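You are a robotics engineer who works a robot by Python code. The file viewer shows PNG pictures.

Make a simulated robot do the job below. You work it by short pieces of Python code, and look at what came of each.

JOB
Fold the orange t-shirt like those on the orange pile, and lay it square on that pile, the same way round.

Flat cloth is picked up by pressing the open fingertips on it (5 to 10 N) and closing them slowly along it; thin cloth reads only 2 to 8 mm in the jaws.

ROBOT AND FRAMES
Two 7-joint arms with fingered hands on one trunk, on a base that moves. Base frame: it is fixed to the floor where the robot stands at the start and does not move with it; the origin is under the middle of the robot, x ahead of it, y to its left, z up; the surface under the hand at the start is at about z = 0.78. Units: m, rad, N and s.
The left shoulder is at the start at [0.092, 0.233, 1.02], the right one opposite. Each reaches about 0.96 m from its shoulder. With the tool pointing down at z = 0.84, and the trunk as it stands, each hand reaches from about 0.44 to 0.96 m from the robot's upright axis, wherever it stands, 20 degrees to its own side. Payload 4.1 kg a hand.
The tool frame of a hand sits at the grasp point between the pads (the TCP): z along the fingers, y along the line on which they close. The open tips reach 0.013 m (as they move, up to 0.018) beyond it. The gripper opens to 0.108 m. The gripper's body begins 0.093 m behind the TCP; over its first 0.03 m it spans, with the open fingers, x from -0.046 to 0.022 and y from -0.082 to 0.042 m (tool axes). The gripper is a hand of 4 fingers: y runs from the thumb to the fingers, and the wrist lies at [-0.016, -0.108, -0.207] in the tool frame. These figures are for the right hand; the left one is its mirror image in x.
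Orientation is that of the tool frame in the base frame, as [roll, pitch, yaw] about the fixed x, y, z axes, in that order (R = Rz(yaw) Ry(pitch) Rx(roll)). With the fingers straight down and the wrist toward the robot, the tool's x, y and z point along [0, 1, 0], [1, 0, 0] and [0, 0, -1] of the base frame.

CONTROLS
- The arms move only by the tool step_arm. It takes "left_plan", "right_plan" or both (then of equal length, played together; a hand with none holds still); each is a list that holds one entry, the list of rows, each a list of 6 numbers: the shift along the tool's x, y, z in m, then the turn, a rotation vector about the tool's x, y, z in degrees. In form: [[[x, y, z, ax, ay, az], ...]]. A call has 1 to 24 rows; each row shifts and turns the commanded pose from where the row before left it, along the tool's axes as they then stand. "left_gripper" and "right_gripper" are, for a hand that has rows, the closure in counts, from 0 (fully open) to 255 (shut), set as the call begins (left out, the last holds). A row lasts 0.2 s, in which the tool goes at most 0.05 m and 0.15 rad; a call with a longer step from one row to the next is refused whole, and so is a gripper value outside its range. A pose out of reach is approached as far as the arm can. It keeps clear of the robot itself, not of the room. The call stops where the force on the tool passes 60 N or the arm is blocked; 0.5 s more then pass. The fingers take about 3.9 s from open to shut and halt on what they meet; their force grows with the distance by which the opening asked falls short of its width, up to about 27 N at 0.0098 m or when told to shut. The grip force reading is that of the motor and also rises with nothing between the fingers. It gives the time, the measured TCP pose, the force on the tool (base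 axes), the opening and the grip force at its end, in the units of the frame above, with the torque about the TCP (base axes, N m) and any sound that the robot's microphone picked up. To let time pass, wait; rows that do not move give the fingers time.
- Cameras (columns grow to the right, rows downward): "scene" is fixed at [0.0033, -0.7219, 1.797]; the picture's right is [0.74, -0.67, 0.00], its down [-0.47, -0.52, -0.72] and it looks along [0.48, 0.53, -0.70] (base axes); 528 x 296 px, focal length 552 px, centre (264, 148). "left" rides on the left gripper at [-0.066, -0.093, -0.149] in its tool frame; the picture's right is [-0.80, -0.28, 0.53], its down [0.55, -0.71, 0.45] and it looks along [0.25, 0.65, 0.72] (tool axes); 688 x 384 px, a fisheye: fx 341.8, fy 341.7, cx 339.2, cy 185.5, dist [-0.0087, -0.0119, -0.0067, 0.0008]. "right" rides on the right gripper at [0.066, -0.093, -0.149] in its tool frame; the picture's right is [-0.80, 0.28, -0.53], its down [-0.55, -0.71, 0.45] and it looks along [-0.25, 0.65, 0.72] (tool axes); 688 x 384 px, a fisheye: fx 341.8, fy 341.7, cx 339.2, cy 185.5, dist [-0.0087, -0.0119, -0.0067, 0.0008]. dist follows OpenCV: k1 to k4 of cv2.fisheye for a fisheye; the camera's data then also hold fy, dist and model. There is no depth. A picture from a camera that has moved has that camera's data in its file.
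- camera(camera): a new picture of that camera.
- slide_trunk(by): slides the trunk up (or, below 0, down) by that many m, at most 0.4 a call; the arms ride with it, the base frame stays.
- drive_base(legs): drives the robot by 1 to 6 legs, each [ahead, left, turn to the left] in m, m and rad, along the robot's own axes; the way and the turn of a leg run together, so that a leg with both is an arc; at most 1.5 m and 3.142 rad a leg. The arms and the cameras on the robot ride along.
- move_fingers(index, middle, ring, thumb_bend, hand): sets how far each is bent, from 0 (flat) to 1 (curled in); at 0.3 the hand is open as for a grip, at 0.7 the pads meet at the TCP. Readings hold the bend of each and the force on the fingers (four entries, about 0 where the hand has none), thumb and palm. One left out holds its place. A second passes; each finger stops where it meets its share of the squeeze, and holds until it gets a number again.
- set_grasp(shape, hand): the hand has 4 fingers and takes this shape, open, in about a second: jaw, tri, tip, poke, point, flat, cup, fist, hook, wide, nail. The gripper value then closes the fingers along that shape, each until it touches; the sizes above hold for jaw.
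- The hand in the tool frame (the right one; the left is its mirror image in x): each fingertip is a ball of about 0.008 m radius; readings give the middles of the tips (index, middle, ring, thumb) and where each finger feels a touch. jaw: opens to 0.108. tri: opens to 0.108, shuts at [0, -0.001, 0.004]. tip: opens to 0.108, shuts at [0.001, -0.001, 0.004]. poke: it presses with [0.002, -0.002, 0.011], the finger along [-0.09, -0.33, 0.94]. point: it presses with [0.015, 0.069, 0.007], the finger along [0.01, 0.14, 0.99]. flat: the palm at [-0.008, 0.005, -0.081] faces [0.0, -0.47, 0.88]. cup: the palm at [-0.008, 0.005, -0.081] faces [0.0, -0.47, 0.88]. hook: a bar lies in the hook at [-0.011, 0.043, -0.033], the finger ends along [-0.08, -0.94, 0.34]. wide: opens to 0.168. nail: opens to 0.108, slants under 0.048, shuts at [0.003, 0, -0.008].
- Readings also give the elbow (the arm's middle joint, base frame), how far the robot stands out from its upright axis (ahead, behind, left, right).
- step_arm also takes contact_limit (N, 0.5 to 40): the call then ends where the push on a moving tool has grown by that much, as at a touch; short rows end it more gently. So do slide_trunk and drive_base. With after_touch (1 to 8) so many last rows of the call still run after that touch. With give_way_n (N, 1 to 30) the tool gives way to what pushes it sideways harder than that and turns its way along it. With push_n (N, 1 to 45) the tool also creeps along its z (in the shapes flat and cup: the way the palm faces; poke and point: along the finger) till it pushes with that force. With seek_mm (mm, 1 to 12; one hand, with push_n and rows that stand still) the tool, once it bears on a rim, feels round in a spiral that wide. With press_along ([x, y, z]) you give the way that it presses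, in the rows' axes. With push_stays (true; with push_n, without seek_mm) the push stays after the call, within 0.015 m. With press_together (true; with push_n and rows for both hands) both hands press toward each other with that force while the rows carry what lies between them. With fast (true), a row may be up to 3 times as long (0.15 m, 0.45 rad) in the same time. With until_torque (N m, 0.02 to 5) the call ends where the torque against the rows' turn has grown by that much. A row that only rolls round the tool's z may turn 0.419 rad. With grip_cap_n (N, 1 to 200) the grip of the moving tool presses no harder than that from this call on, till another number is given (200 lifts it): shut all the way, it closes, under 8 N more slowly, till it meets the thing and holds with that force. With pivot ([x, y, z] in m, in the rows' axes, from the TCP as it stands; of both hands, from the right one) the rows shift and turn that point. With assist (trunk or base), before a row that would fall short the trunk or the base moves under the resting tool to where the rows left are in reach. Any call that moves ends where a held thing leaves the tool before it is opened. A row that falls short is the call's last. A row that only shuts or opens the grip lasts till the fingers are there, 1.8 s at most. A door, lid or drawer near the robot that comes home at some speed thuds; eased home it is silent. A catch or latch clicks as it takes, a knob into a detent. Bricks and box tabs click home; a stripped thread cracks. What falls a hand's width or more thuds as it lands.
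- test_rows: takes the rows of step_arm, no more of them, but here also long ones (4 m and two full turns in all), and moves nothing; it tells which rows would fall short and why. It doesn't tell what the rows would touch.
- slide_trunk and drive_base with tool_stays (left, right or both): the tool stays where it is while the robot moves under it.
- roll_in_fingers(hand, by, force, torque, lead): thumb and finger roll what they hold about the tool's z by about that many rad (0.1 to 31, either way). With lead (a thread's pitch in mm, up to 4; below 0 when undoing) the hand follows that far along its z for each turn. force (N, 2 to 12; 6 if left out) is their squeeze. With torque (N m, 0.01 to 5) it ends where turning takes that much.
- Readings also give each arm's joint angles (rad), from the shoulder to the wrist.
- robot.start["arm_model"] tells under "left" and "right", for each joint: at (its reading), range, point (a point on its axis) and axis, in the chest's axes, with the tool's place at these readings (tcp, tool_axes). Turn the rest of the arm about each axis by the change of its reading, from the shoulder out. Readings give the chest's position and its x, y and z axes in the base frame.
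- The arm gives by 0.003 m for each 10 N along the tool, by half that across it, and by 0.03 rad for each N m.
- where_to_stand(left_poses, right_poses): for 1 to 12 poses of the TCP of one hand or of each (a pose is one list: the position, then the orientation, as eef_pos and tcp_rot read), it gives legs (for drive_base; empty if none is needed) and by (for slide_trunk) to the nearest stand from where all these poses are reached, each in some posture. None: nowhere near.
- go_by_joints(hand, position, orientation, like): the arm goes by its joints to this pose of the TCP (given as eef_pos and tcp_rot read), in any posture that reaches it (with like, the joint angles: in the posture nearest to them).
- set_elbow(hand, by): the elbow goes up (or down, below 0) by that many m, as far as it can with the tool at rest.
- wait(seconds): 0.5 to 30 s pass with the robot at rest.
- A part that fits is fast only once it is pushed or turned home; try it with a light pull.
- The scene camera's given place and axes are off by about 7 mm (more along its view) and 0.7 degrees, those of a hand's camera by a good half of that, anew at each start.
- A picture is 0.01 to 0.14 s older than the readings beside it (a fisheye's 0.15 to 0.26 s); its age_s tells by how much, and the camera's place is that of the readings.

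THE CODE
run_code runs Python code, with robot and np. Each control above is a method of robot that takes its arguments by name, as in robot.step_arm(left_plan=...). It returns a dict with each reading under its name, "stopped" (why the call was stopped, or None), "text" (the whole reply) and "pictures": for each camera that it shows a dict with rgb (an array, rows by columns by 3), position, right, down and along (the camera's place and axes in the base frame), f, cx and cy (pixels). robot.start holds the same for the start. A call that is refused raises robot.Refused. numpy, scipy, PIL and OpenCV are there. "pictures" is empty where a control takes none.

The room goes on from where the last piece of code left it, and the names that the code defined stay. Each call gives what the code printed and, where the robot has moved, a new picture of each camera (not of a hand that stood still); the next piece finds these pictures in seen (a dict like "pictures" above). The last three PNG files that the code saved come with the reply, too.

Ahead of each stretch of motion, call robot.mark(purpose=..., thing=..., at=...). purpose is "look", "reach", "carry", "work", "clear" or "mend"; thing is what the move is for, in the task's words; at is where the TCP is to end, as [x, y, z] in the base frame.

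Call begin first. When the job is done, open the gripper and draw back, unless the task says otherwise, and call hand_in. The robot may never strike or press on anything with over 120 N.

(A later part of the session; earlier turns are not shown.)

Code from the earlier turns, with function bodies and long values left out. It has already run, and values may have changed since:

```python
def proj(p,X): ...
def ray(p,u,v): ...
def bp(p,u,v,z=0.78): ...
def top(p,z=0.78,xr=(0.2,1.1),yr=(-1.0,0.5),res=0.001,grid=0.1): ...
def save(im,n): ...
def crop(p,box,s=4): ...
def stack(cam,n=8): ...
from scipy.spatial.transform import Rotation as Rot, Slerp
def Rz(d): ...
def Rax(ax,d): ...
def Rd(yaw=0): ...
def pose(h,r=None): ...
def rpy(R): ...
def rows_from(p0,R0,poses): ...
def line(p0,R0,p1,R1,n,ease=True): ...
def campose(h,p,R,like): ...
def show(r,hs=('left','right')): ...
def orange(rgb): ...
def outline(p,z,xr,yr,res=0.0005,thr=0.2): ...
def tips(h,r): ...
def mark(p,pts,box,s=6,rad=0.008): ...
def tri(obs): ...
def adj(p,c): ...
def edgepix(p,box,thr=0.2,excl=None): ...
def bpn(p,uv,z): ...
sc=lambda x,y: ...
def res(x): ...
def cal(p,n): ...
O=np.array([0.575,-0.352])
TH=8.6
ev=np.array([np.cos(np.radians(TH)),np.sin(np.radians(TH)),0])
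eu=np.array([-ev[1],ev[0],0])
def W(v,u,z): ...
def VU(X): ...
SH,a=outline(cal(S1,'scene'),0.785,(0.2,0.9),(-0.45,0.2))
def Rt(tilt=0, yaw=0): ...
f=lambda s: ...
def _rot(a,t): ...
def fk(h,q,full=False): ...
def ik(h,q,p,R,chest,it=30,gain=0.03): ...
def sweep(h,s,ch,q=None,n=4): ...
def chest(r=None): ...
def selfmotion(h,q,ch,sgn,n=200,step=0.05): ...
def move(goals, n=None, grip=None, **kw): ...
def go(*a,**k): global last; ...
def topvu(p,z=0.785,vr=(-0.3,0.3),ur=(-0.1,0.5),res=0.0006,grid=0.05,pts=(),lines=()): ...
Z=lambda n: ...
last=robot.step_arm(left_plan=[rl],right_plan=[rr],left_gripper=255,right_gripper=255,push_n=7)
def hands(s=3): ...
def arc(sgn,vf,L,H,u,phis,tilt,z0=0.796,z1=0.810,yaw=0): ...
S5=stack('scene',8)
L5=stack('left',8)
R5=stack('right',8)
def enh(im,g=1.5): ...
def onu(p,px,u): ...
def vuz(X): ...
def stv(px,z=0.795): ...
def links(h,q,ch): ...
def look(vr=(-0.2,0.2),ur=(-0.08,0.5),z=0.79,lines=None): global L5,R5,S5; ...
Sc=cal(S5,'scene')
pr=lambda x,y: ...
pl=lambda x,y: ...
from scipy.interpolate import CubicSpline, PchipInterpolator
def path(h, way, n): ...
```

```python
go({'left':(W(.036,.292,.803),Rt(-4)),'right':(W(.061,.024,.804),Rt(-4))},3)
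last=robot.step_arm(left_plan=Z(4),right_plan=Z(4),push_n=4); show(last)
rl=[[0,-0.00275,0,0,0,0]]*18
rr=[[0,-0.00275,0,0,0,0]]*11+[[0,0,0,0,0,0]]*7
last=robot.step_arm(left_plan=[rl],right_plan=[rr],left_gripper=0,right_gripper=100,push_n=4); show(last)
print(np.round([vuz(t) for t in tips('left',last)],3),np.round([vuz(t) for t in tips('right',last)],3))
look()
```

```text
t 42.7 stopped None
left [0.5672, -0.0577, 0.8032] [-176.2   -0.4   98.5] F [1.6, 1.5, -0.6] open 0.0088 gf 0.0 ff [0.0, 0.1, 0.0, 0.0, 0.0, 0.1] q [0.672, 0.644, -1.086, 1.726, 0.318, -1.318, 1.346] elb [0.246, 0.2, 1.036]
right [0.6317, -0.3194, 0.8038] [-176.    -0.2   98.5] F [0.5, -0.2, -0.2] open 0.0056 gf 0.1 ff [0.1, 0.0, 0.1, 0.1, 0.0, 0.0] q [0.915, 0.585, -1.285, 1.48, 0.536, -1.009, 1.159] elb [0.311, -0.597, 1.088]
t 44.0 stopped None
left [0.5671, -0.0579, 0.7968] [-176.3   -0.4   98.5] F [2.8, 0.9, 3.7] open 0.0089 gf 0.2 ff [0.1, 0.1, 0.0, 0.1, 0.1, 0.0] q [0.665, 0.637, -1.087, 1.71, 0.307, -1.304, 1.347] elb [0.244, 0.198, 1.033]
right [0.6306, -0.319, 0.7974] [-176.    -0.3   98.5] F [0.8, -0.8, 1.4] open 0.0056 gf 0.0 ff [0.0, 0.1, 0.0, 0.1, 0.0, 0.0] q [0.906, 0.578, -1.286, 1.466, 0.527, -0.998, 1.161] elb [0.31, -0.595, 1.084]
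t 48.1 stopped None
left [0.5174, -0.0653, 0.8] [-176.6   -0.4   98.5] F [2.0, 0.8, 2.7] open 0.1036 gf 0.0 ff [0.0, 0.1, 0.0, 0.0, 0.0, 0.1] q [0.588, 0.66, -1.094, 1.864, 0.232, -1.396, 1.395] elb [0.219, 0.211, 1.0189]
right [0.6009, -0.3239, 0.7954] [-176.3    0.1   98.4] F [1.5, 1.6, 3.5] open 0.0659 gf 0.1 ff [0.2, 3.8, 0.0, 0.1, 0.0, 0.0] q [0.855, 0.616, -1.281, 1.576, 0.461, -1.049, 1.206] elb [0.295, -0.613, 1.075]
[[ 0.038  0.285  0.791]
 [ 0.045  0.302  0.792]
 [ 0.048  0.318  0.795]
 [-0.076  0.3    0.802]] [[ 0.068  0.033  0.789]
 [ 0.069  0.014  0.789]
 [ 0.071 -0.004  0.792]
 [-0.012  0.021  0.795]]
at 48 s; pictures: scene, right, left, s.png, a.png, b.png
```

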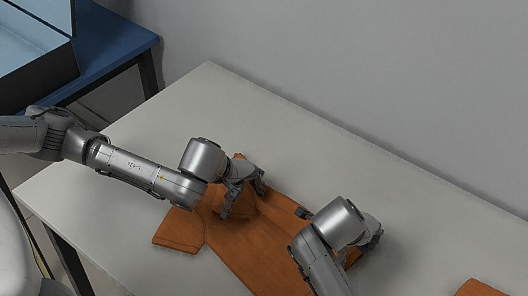

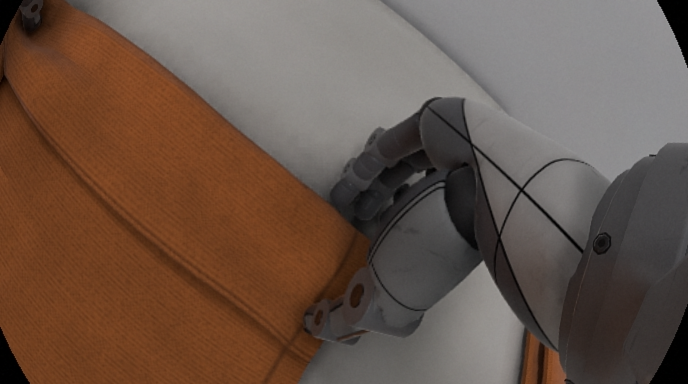

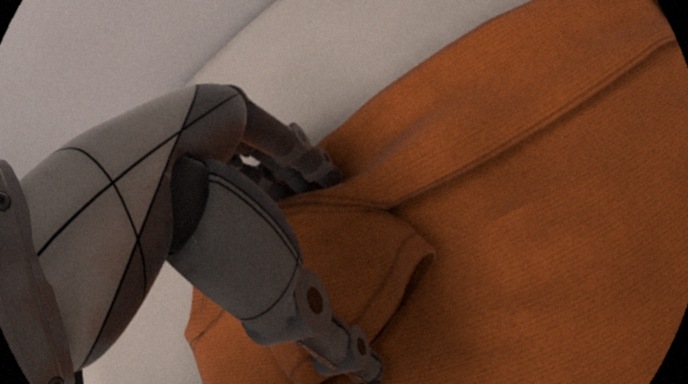

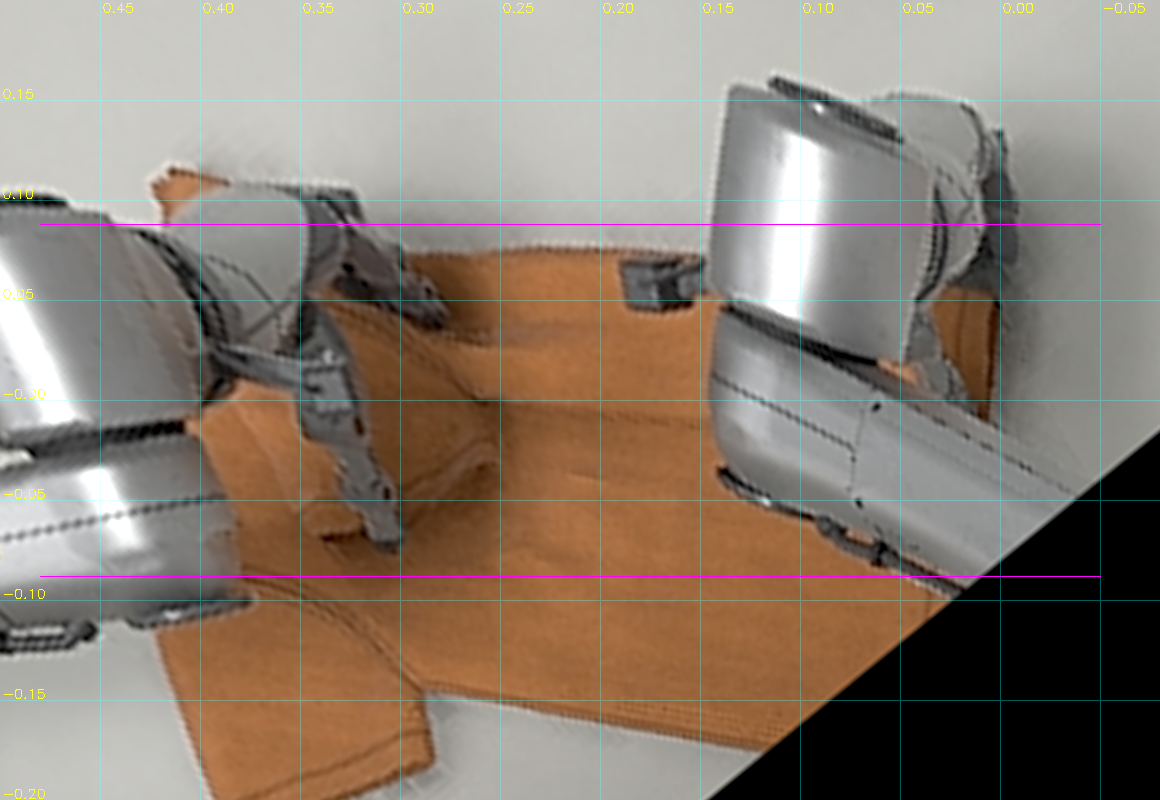

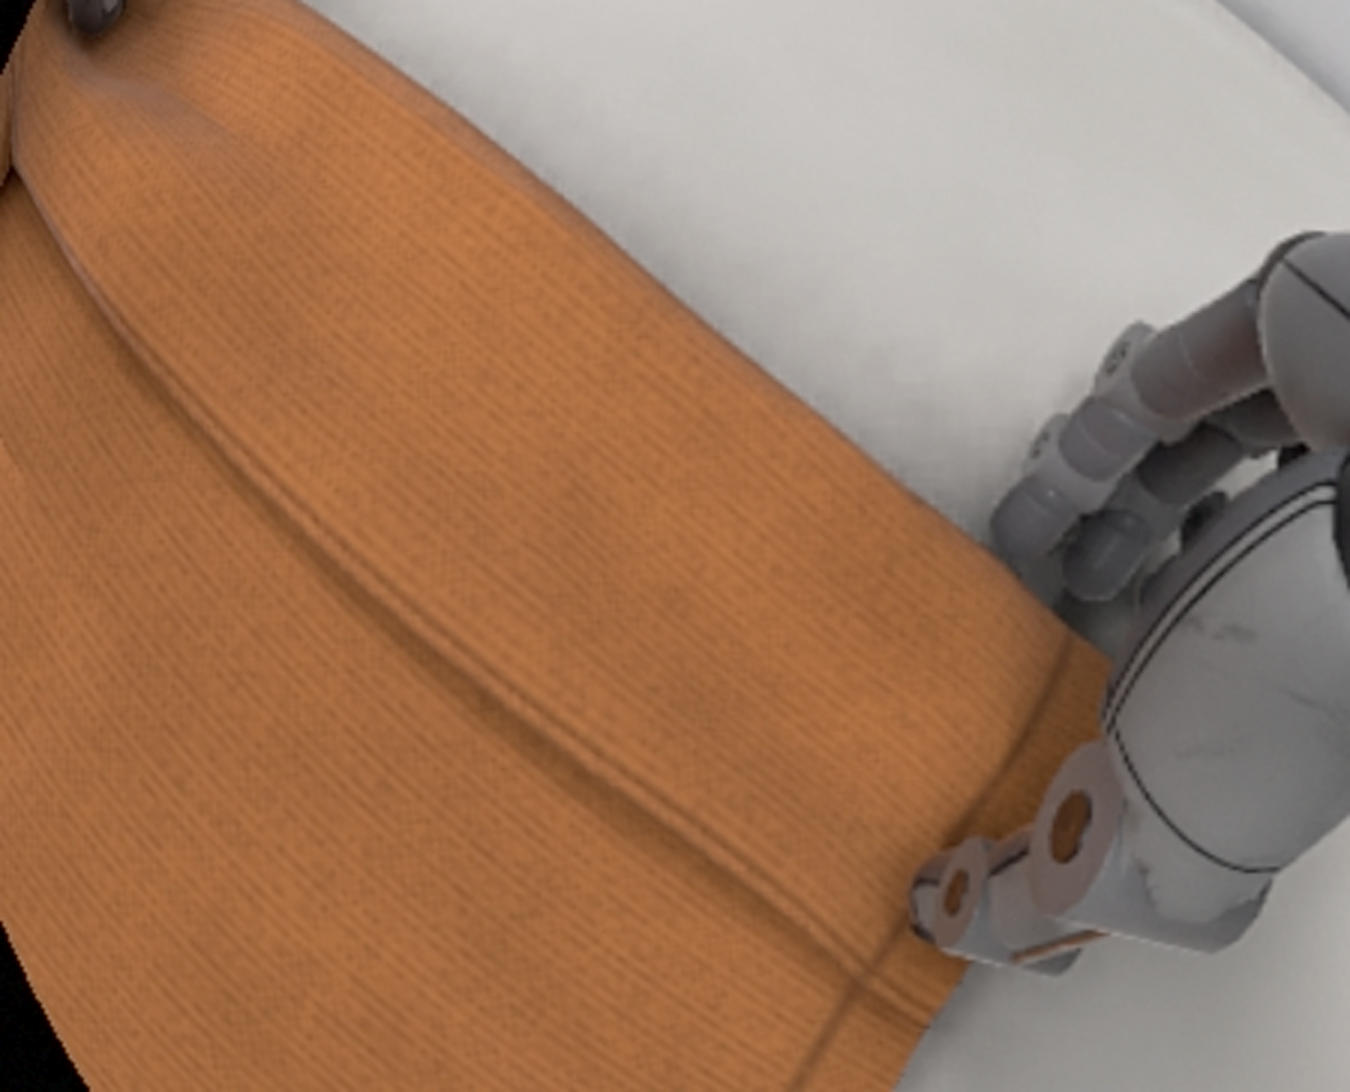

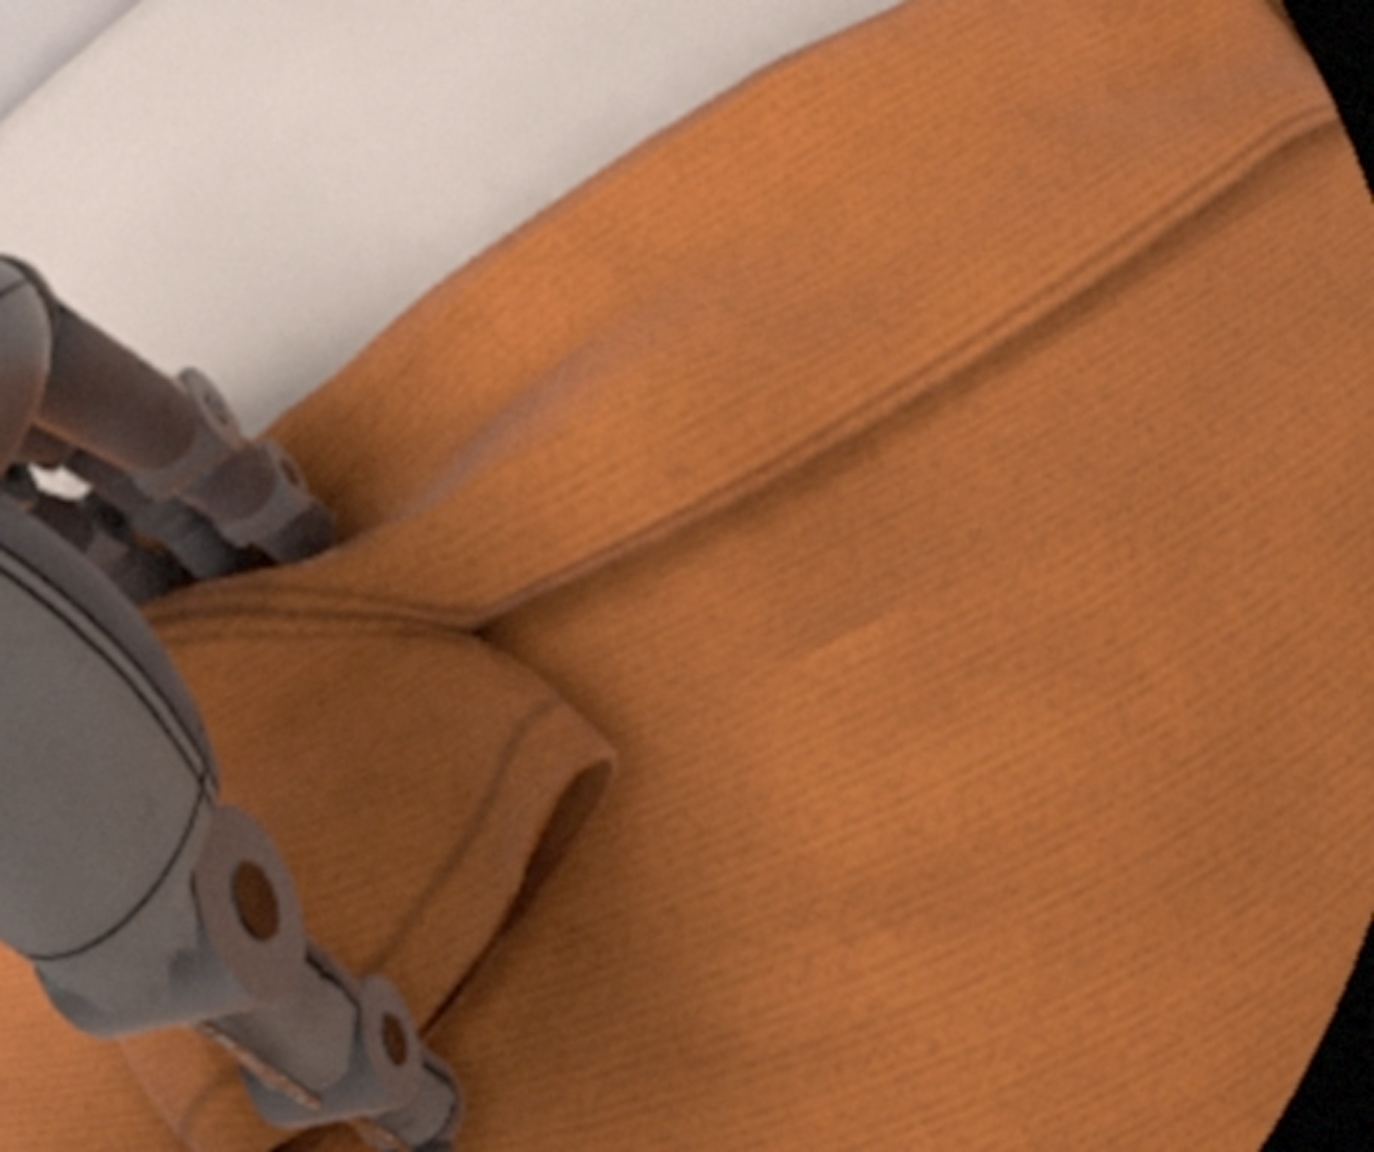

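```python
robot.mark(purpose='reach',thing='orange t-shirt, near sleeve and near hem corner',at=W(-.17,.37,.88).tolist())
pL=vuz(pose('left')[0]); pR=vuz(pose('right')[0])
go({'left':path('left',[(W(pL[0],pL[1],.835),Rt(-4)),(W(-.07,.32,.875),Rt(-2,-4)),(W(-.16,.375,.885),Rt(0,-10))],10),
    'right':path('right',[(W(pR[0],pR[1],.83),Rt(-4)),(W(-.04,.035,.875),Rt(-2,-4)),(W(-.165,.06,.885),Rt(0,-10))],10)},grip={'left':150,'right':185})
look(vr=(-0.27,0.15),z=0.785)
```

```text
t 50.7 stopped None
left [0.3607, -0.0049, 0.8856] [-179.3    0.2   88.7] F [1.4, -0.7, -0.7] open 0.0449 gf 0.1 ff [0.1, 0.0, 0.0, 0.1, 0.0, 0.1] q [0.346, 1.011, -1.066, 2.487, 0.12, -1.482, 1.368] elb [0.117, 0.323, 1.064]
right [0.4028, -0.3175, 0.8843] [-179.7   -0.1   88.8] F [2.2, -0.2, -0.4] open 0.0296 gf 0.0 ff [0.0, 0.0, 0.1, 0.1, 0.1, 0.1] q [0.695, 0.737, -1.326, 2.327, 0.182, -1.681, 1.604] elb [0.241, -0.665, 1.052]
at 51 s; pictures: scene, right, left, s.png, a.png, b.png
```

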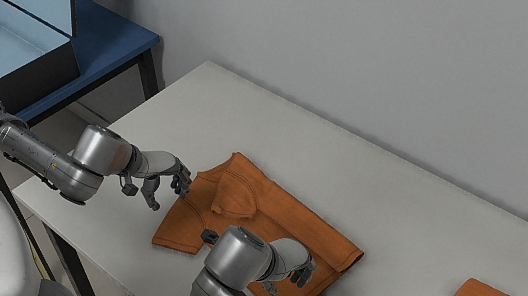

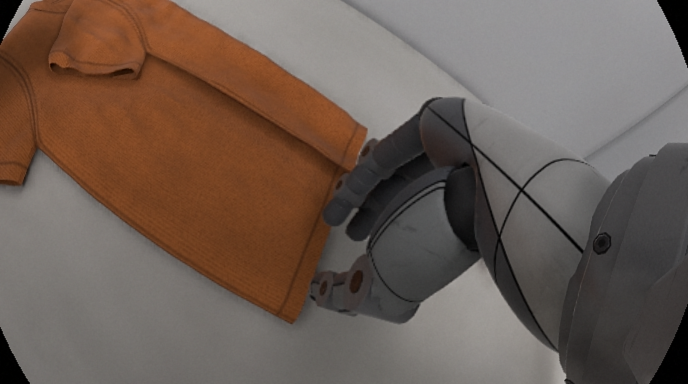

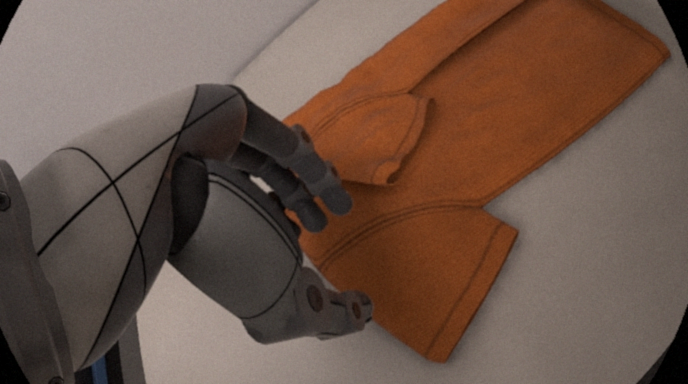

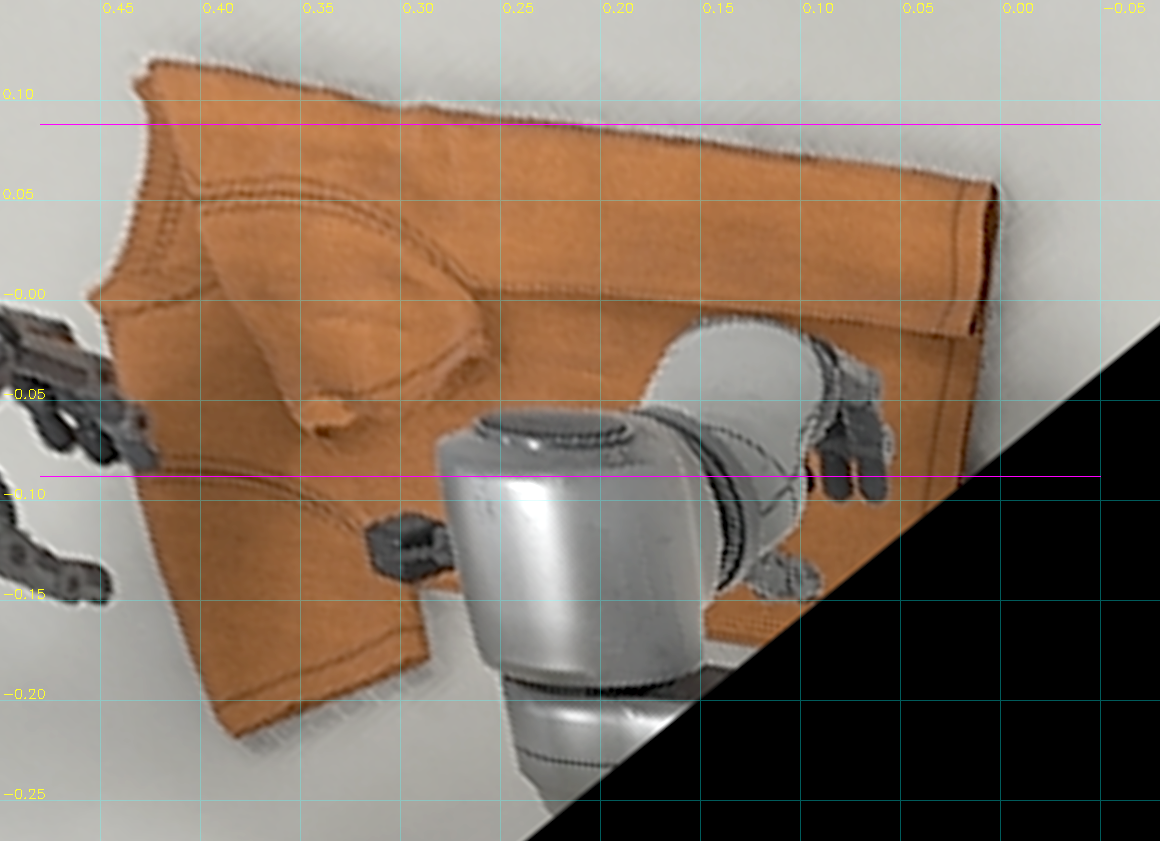

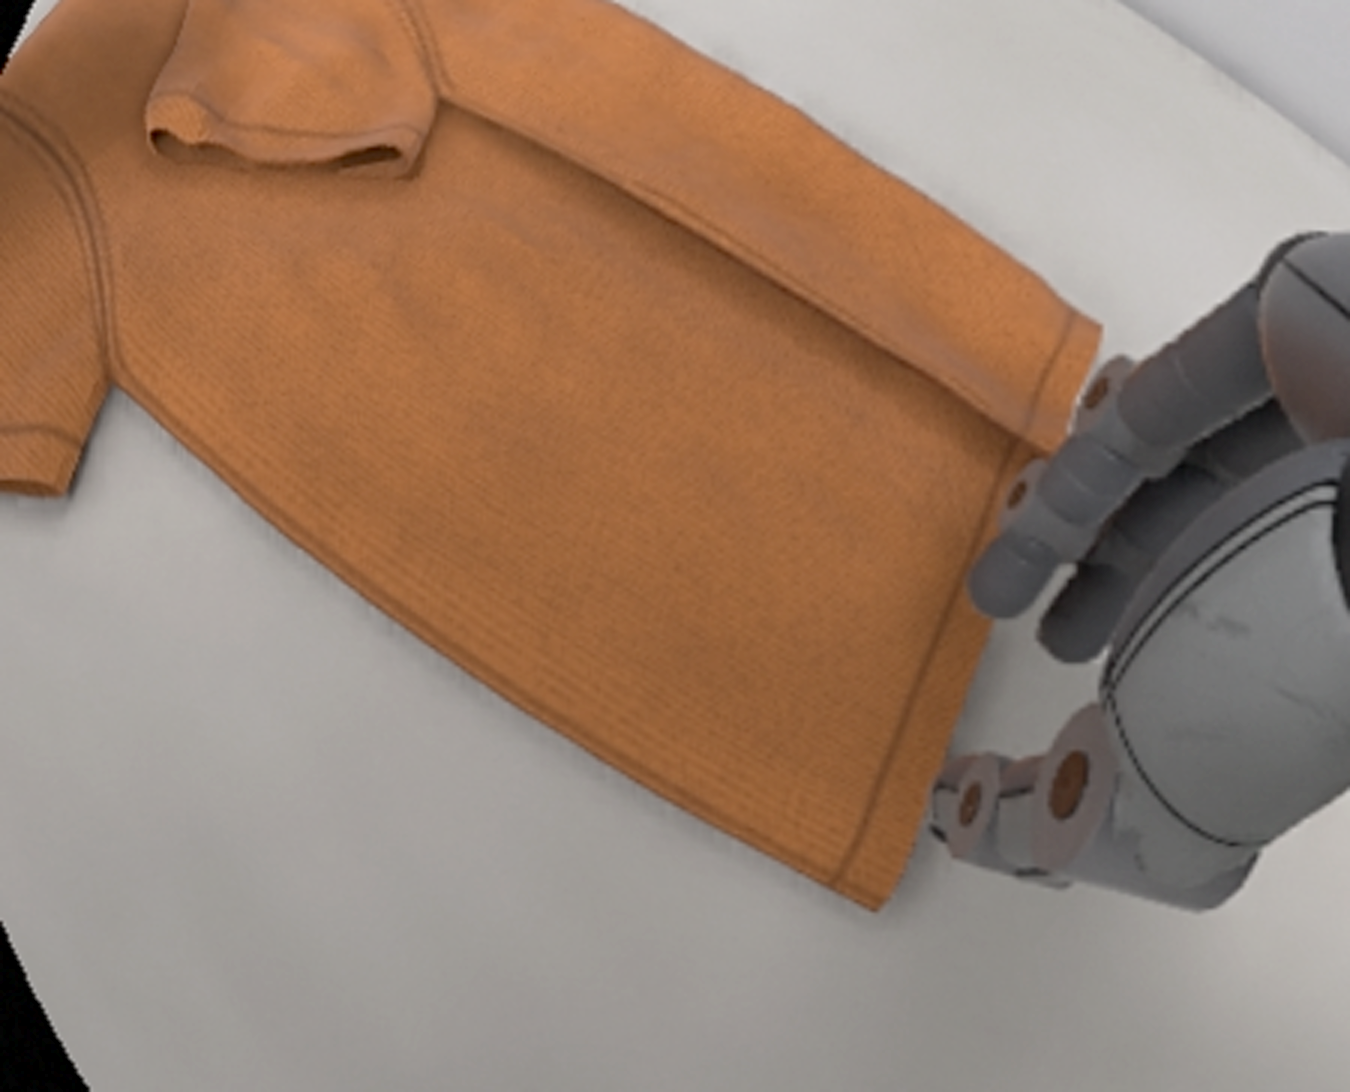

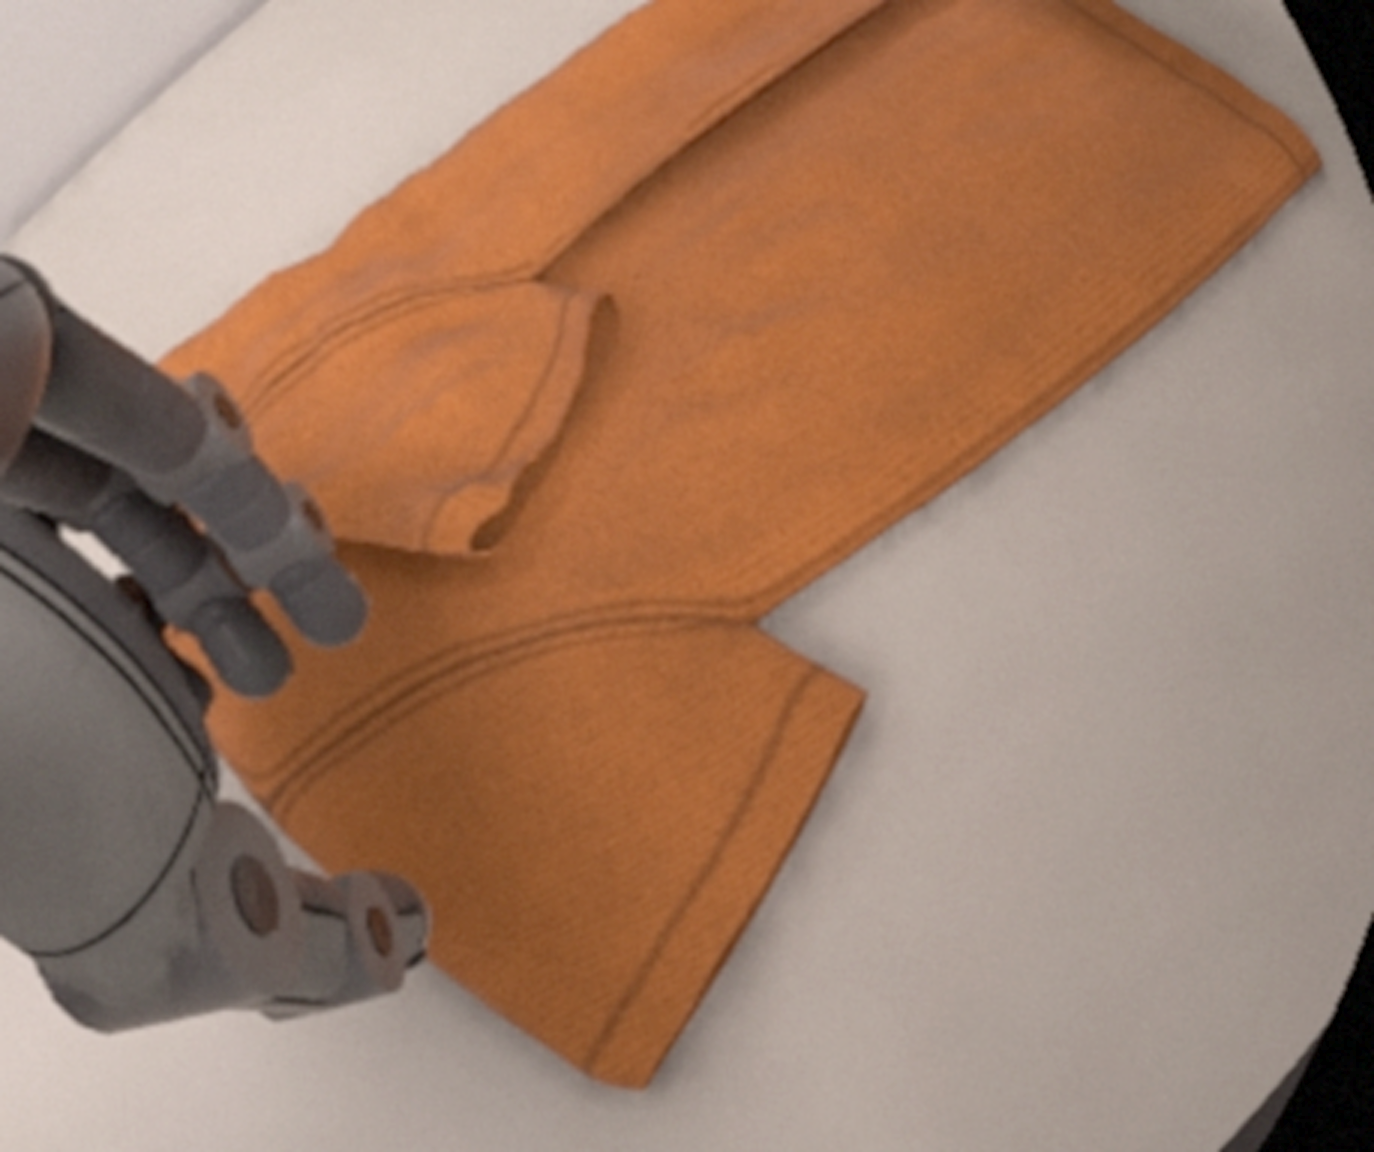

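```python
O0,TH0=O.copy(),TH
SHvu=VU(SH)
def setframe(o,th):
    global O,TH,ev,eu
    O=np.array(o,float); TH=th; ev=np.array([np.cos(np.radians(TH)),np.sin(np.radians(TH)),0]); eu=np.array([-ev[1],ev[0],0])
Sc=cal(S5,'scene')
s2=lambda x,y:W(0.15-y*0.0005,0.5-x*0.0005,0)[:2]
obs=[('hemR',(-0.166,0.0),bp(R5,*pr(878,910),0.784)[:2]),('hemL',(-0.166,0.0),bp(L5,*pl(1322,168),0.784)[:2]),
     ('pitR',(-0.168,0.257),bp(R5,*pr(110,385),0.784)[:2]),('pitL',(-0.168,0.257),bp(L5,*pl(760,627),0.784)[:2]),
     ('cuffL',(-0.204,0.246),bp(L5,*pl(865,693),0.786)[:2]),('cuffS',(-0.204,0.246),s2(430,658)),('topS',(-0.259,0.334),s2(238,738)),
     ('topL',(-0.259,0.334),bp(L5,*pl(648,1085),0.786)[:2]),('neck',(-0.056,0.445),s2(88,297))]
A=np.array([o[1] for o in obs]); B=np.array([o[2] for o in obs])
a=A-A.mean(0); b=B-B.mean(0); th=np.arctan2((a[:,0]*b[:,1]-a[:,1]*b[:,0]).sum(),(a*b).sum())
Rm=Rz(np.degrees(th))[:2,:2]; o=B.mean(0)-Rm@A.mean(0); print(np.degrees(th),o)
setframe(o,np.degrees(th))
for n,m,x in obs: print(n,m,np.round(VU(x),4))
save(enh(topvu(Sc,z=0.79,vr=(-0.3,0.15),ur=(-0.05,0.5),res=0.0005,lines=[SHvu])),'s.png')
save(enh(topvu(R5,z=0.785,vr=(-0.3,0.15),ur=(-0.05,0.5),res=0.0005,lines=[SHvu])),'a.png')
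save(enh(topvu(L5,z=0.785,vr=(-0.3,0.15),ur=(-0.05,0.5),res=0.0005,lines=[SHvu])),'b.png')
ch=chest()
sL=[(W(-.222,.33,.795),Rt()),(W(-.15,.33,.88),Rt(-20)),(W(-.09,.33,.90),Rt(-40)),(W(-.01,.33,.87),Rt(-55)),(W(.03,.33,.835),Rt(-60))]
sR=[(W(-.14,.025,.795),Rt()),(W(-.12,.025,.82),Rt(-20)),(W(-.09,.025,.835),Rt(-40)),(W(-.06,.025,.83),Rt(-55)),(W(-.04,.025,.825),Rt(-60))]
for h,s in (('left',sL),('right',sR)):
    for e,m,q,el in sweep(h,s,ch,np.array(last[h+'_joint angles'])): print(h,round(e,3),round(m,2),np.round(q,2),np.round(el,2))
    p0,R0_=pose(h); print(robot.test_rows(**{h+'_plan':[rows_from(p0,R0_,s)]})['text'])
```

```text
-1.7427180865962204 [ 0.5479 -0.3519]
hemR (-0.166, 0.0) [-0.1631  0.0037]
hemL (-0.166, 0.0) [-0.1688 -0.0103]
pitR (-0.168, 0.257) [-0.1676  0.2565]
pitL (-0.168, 0.257) [-0.1719  0.2565]
cuffL (-0.204, 0.246) [-0.2045  0.2431]
cuffS (-0.204, 0.246) [-0.2002  0.249 ]
topS (-0.259, 0.334) [-0.2568  0.3362]
topL (-0.259, 0.334) [-0.2639  0.3347]
neck (-0.056, 0.445) [-0.0533  0.4496]
left 0.0 0.22 [ 0.19  0.9  -1.13  2.29 -0.12 -1.33  1.35] [0.07 0.3  1.01]
left 0.0 0.25 [ 0.62  0.94 -1.    2.26  0.72 -1.55  1.27] [0.2  0.29 1.09]
left 0.0 0.48 [ 0.97  0.89 -1.13  1.87  1.3  -1.53  1.1 ] [0.29 0.25 1.16]
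left 0.0 0.45 [ 1.19  0.6  -1.32  1.13  1.61 -1.56  0.7 ] [0.36 0.14 1.18]
left 0.016 0.39 [ 1.22  0.3  -1.31  0.49  1.6  -1.61  0.36] [ 0.37 -0.02  1.15]
left hand would fall short: row 5 (row 5: the arm is stretched; short by 0.013 m and 0.017 rad; the last pose is in reach with the trunk moved by -0.05 m; with assist the robot looks for a place from which the rows are in reach)
left fingertips at the last pose, as now bent (base frame): [[0.599, -0.033, 0.808], [0.6, -0.014, 0.808], [0.603, 0.003, 0.809], [0.57, -0.02, 0.861]]
right 0.0 0.41 [ 0.56  0.69 -1.35  2.1   0.02 -1.48  1.58] [ 0.2  -0.66  1.01]
right 0.0 0.47 [ 0.74  0.71 -1.23  2.05  0.62 -1.5   1.46] [ 0.26 -0.65  1.06]
right 0.0 0.55 [ 0.98  0.68 -1.26  1.76  1.19 -1.45  1.28] [ 0.32 -0.62  1.12]
right 0.0 0.53 [ 1.12  0.55 -1.34  1.35  1.55 -1.47  1.01] [ 0.35 -0.56  1.15]
right 0.0 0.51 [ 1.18  0.45 -1.41  1.08  1.69 -1.5   0.84] [ 0.37 -0.52  1.15]
every row is in reach
right fingertips at the last pose, as now bent (base frame): [[0.517, -0.318, 0.803], [0.516, -0.337, 0.803], [0.519, -0.354, 0.805], [0.495, -0.327, 0.843]]
at 51 s; pictures: scene, s.png, a.png, b.png
```

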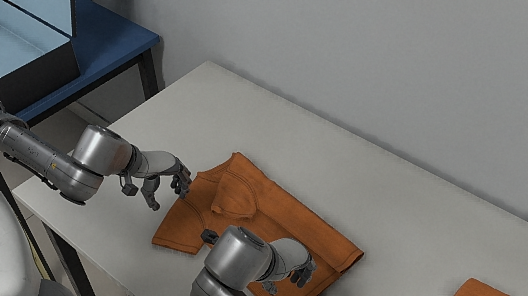

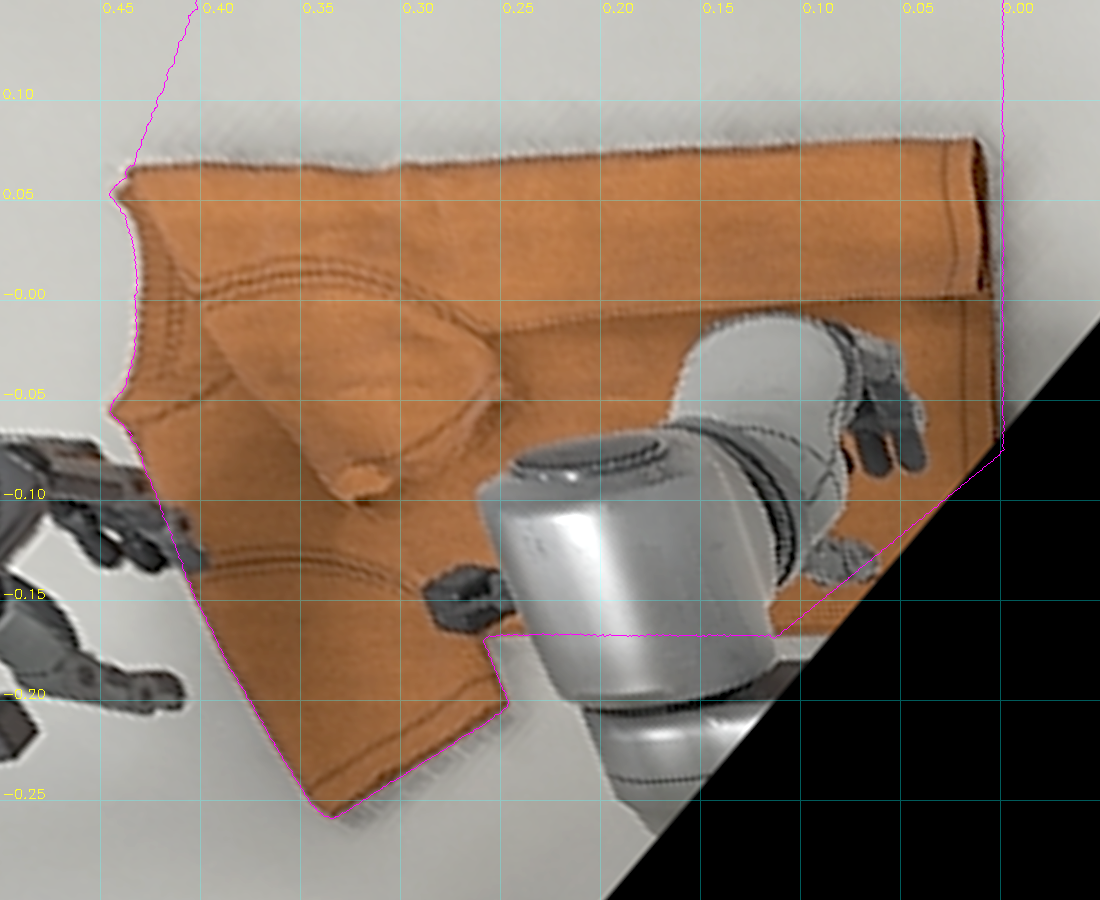

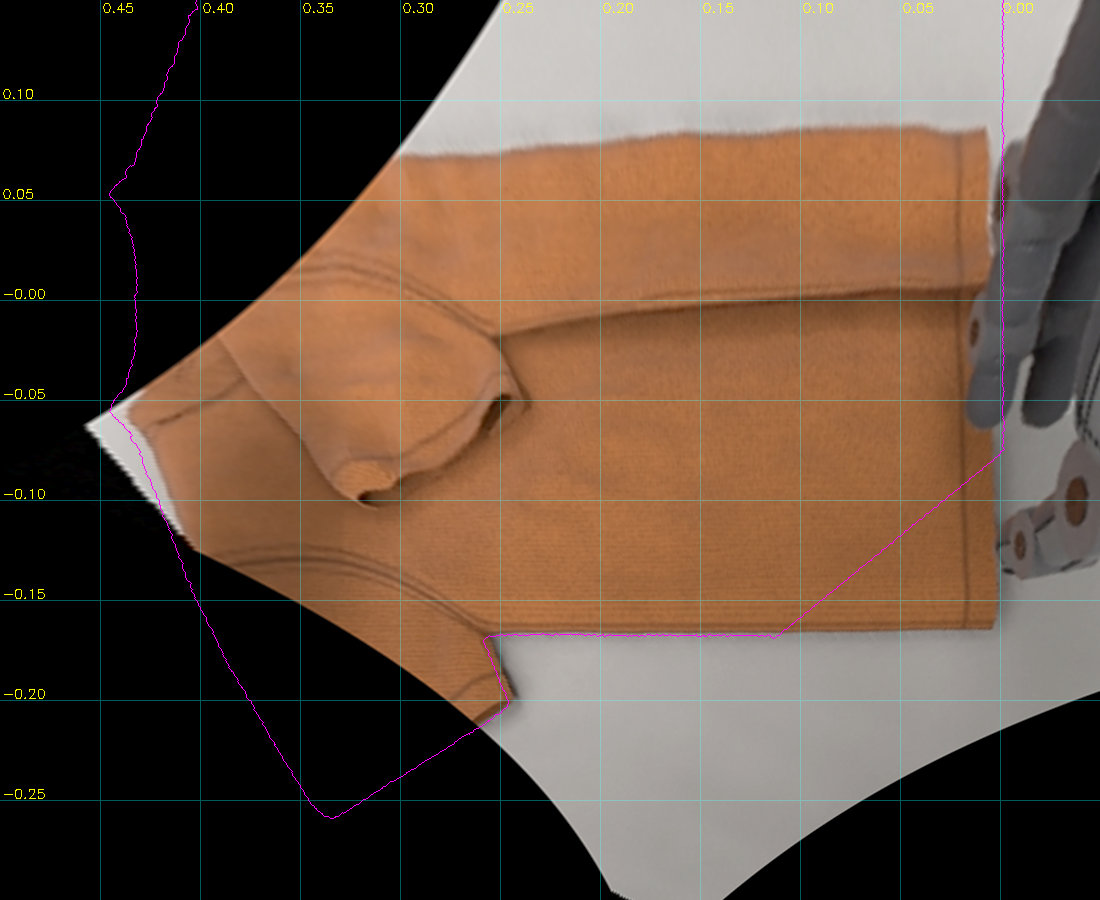

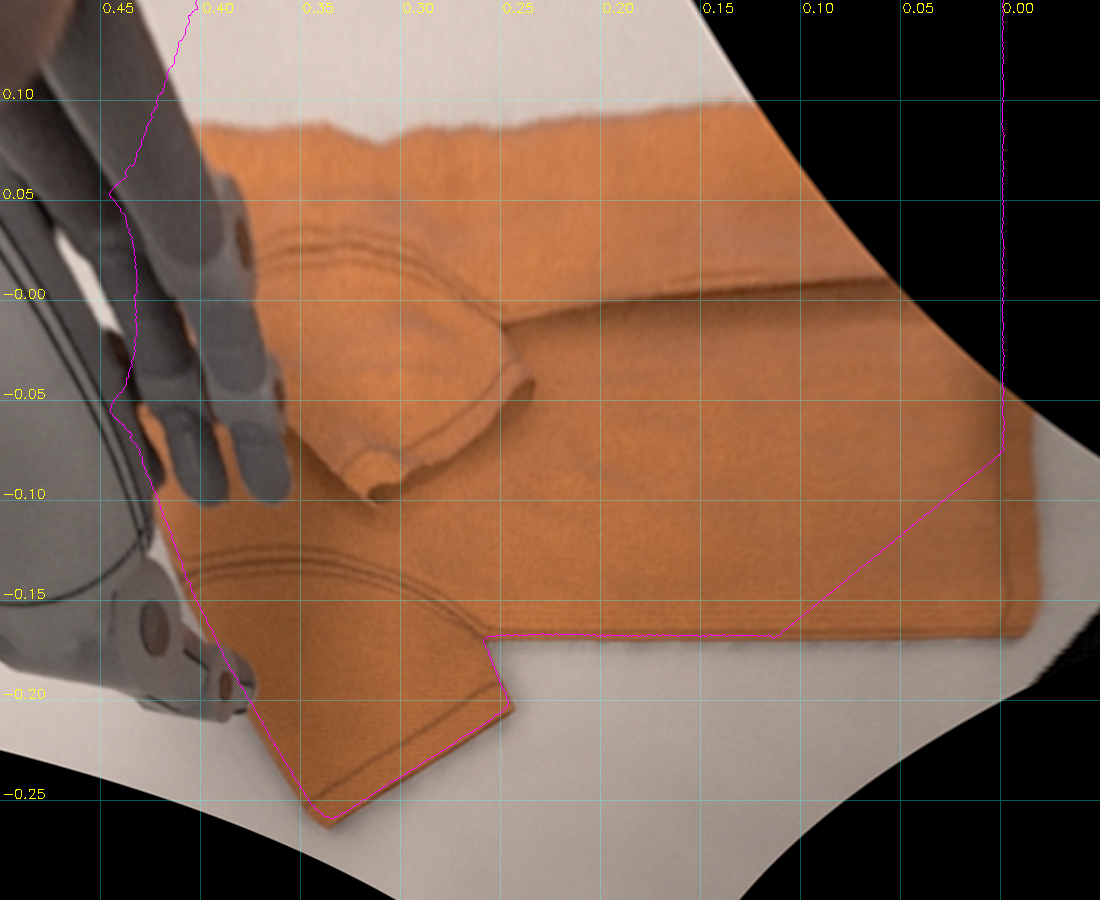

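```python
gL=W(-.223,.329,.800); gR=W(-.138,.027,.800)
robot.mark(purpose='reach',thing='orange t-shirt, near sleeve and near hem corner',at=gL.tolist())
go({'left':path('left',[(W(-.218,.329,.83),Rt(0)),(gL,Rt(0))],6),'right':path('right',[(W(-.138,.027,.83),Rt(0)),(gR,Rt(0))],6)},grip={'left':172,'right':185})
L5=stack('left',4); R5=stack('right',4)
save(enh(np.hstack([topvu(L5,vr=(-0.3,-0.12),ur=(0.22,0.42),res=0.0003,grid=0.02,pts=tips('left',last)),topvu(R5,vr=(-0.22,-0.04),ur=(-0.05,0.15),res=0.0003,grid=0.02,pts=tips('right',last))])),'b.png')
```

```text
t 52.5 stopped None
left [0.3352, -0.0166, 0.7993] [-180.    -0.3   88.2] F [0.9, 0.0, -0.1] open 0.0366 gf 0.0 ff [0.0, 0.0, 0.1, 0.1, 0.0, 0.0] q [0.218, 0.925, -1.182, 2.306, -0.127, -1.335, 1.396] elb [0.078, 0.305, 1.025]
right [0.4101, -0.3208, 0.7992] [179.9   0.1  88.4] F [1.0, 0.3, 1.5] open 0.0296 gf 0.0 ff [0.0, 0.1, 0.0, 0.1, 0.0, 0.0] q [0.599, 0.702, -1.396, 2.112, 0.033, -1.489, 1.618] elb [0.213, -0.661, 1.023]
at 52 s; pictures: scene, right, left, b.png
```

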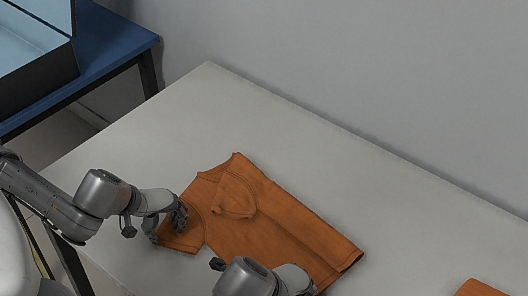

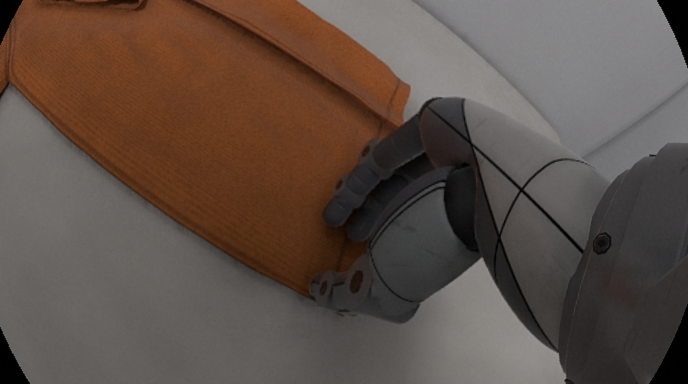

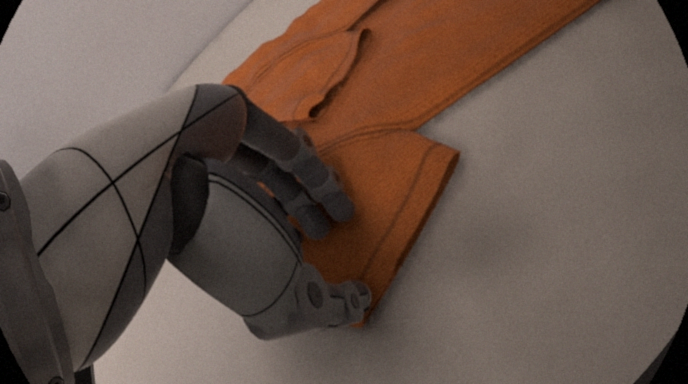

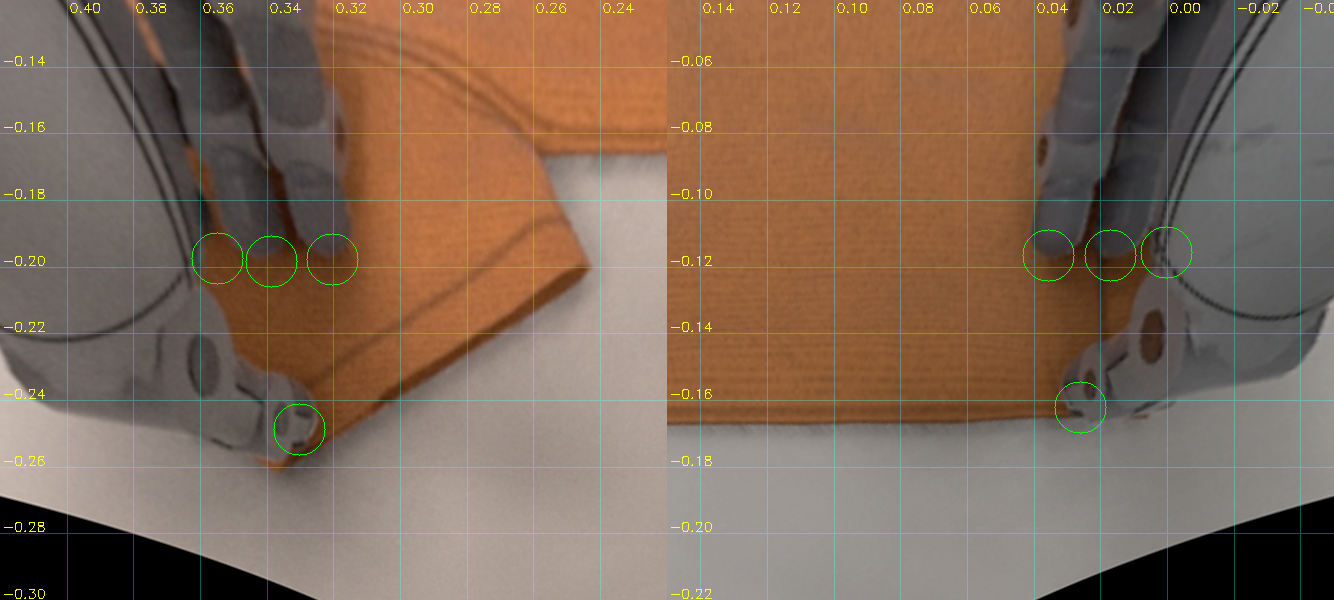

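```python
robot.mark(purpose='work',thing='orange t-shirt: pinch the near side',at=pose('left')[0].tolist())
last=robot.step_arm(left_plan=Z(6),right_plan=Z(6),push_n=7); show(last)
rl=[[0,0.003,0,0,0,0]]*6+[[0,0,0,0,0,0]]*4
rr=[[0,0.003,0,0,0,0]]*5+[[0,0,0,0,0,0]]*5
last=robot.step_arm(left_plan=[rl],right_plan=[rr],left_gripper=255,right_gripper=255,push_n=7); show(last)
print(vuz(pose('left')[0]),vuz(pose('right')[0]))
L5,R5=hands()
```

```text
t 54.2 stopped None
left [0.3357, -0.0161, 0.7945] [179.8  -0.2  88.2] F [1.0, 2.7, 10.3] open 0.0329 gf 0.0 ff [0.0, 0.0, 0.1, 0.1, 0.1, 0.0] q [0.211, 0.92, -1.18, 2.288, -0.136, -1.318, 1.398] elb [0.076, 0.304, 1.024]
right [0.4101, -0.3208, 0.794] [179.7   0.   88.3] F [1.8, -0.7, 5.5] open 0.0296 gf 0.0 ff [0.1, 0.0, 0.0, 0.0, 0.0, 0.1] q [0.592, 0.696, -1.4, 2.096, 0.023, -1.475, 1.62] elb [0.211, -0.66, 1.021]
t 56.7 stopped None
left [0.3534, -0.0167, 0.7947] [179.8  -0.2  88.2] F [-1.0, 0.8, 5.6] open 0.0 gf 26.8 ff [0.0, 0.0, 0.1, 0.0, 0.1, 0.1] q [0.243, 0.909, -1.161, 2.26, -0.094, -1.309, 1.382] elb [0.088, 0.3, 1.023]
right [0.4257, -0.3216, 0.7945] [179.8   0.   88.3] F [0.3, -0.1, 7.2] open 0.0 gf 27.2 ff [0.1, 0.0, 0.1, 0.1, 0.0, 0.1] q [0.607, 0.695, -1.379, 2.065, 0.051, -1.449, 1.602] elb [0.217, -0.658, 1.024]
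[-0.2046  0.3291  0.7947] [-0.1231  0.0266  0.7945]
at 57 s; pictures: scene, right, left, hands.png
```

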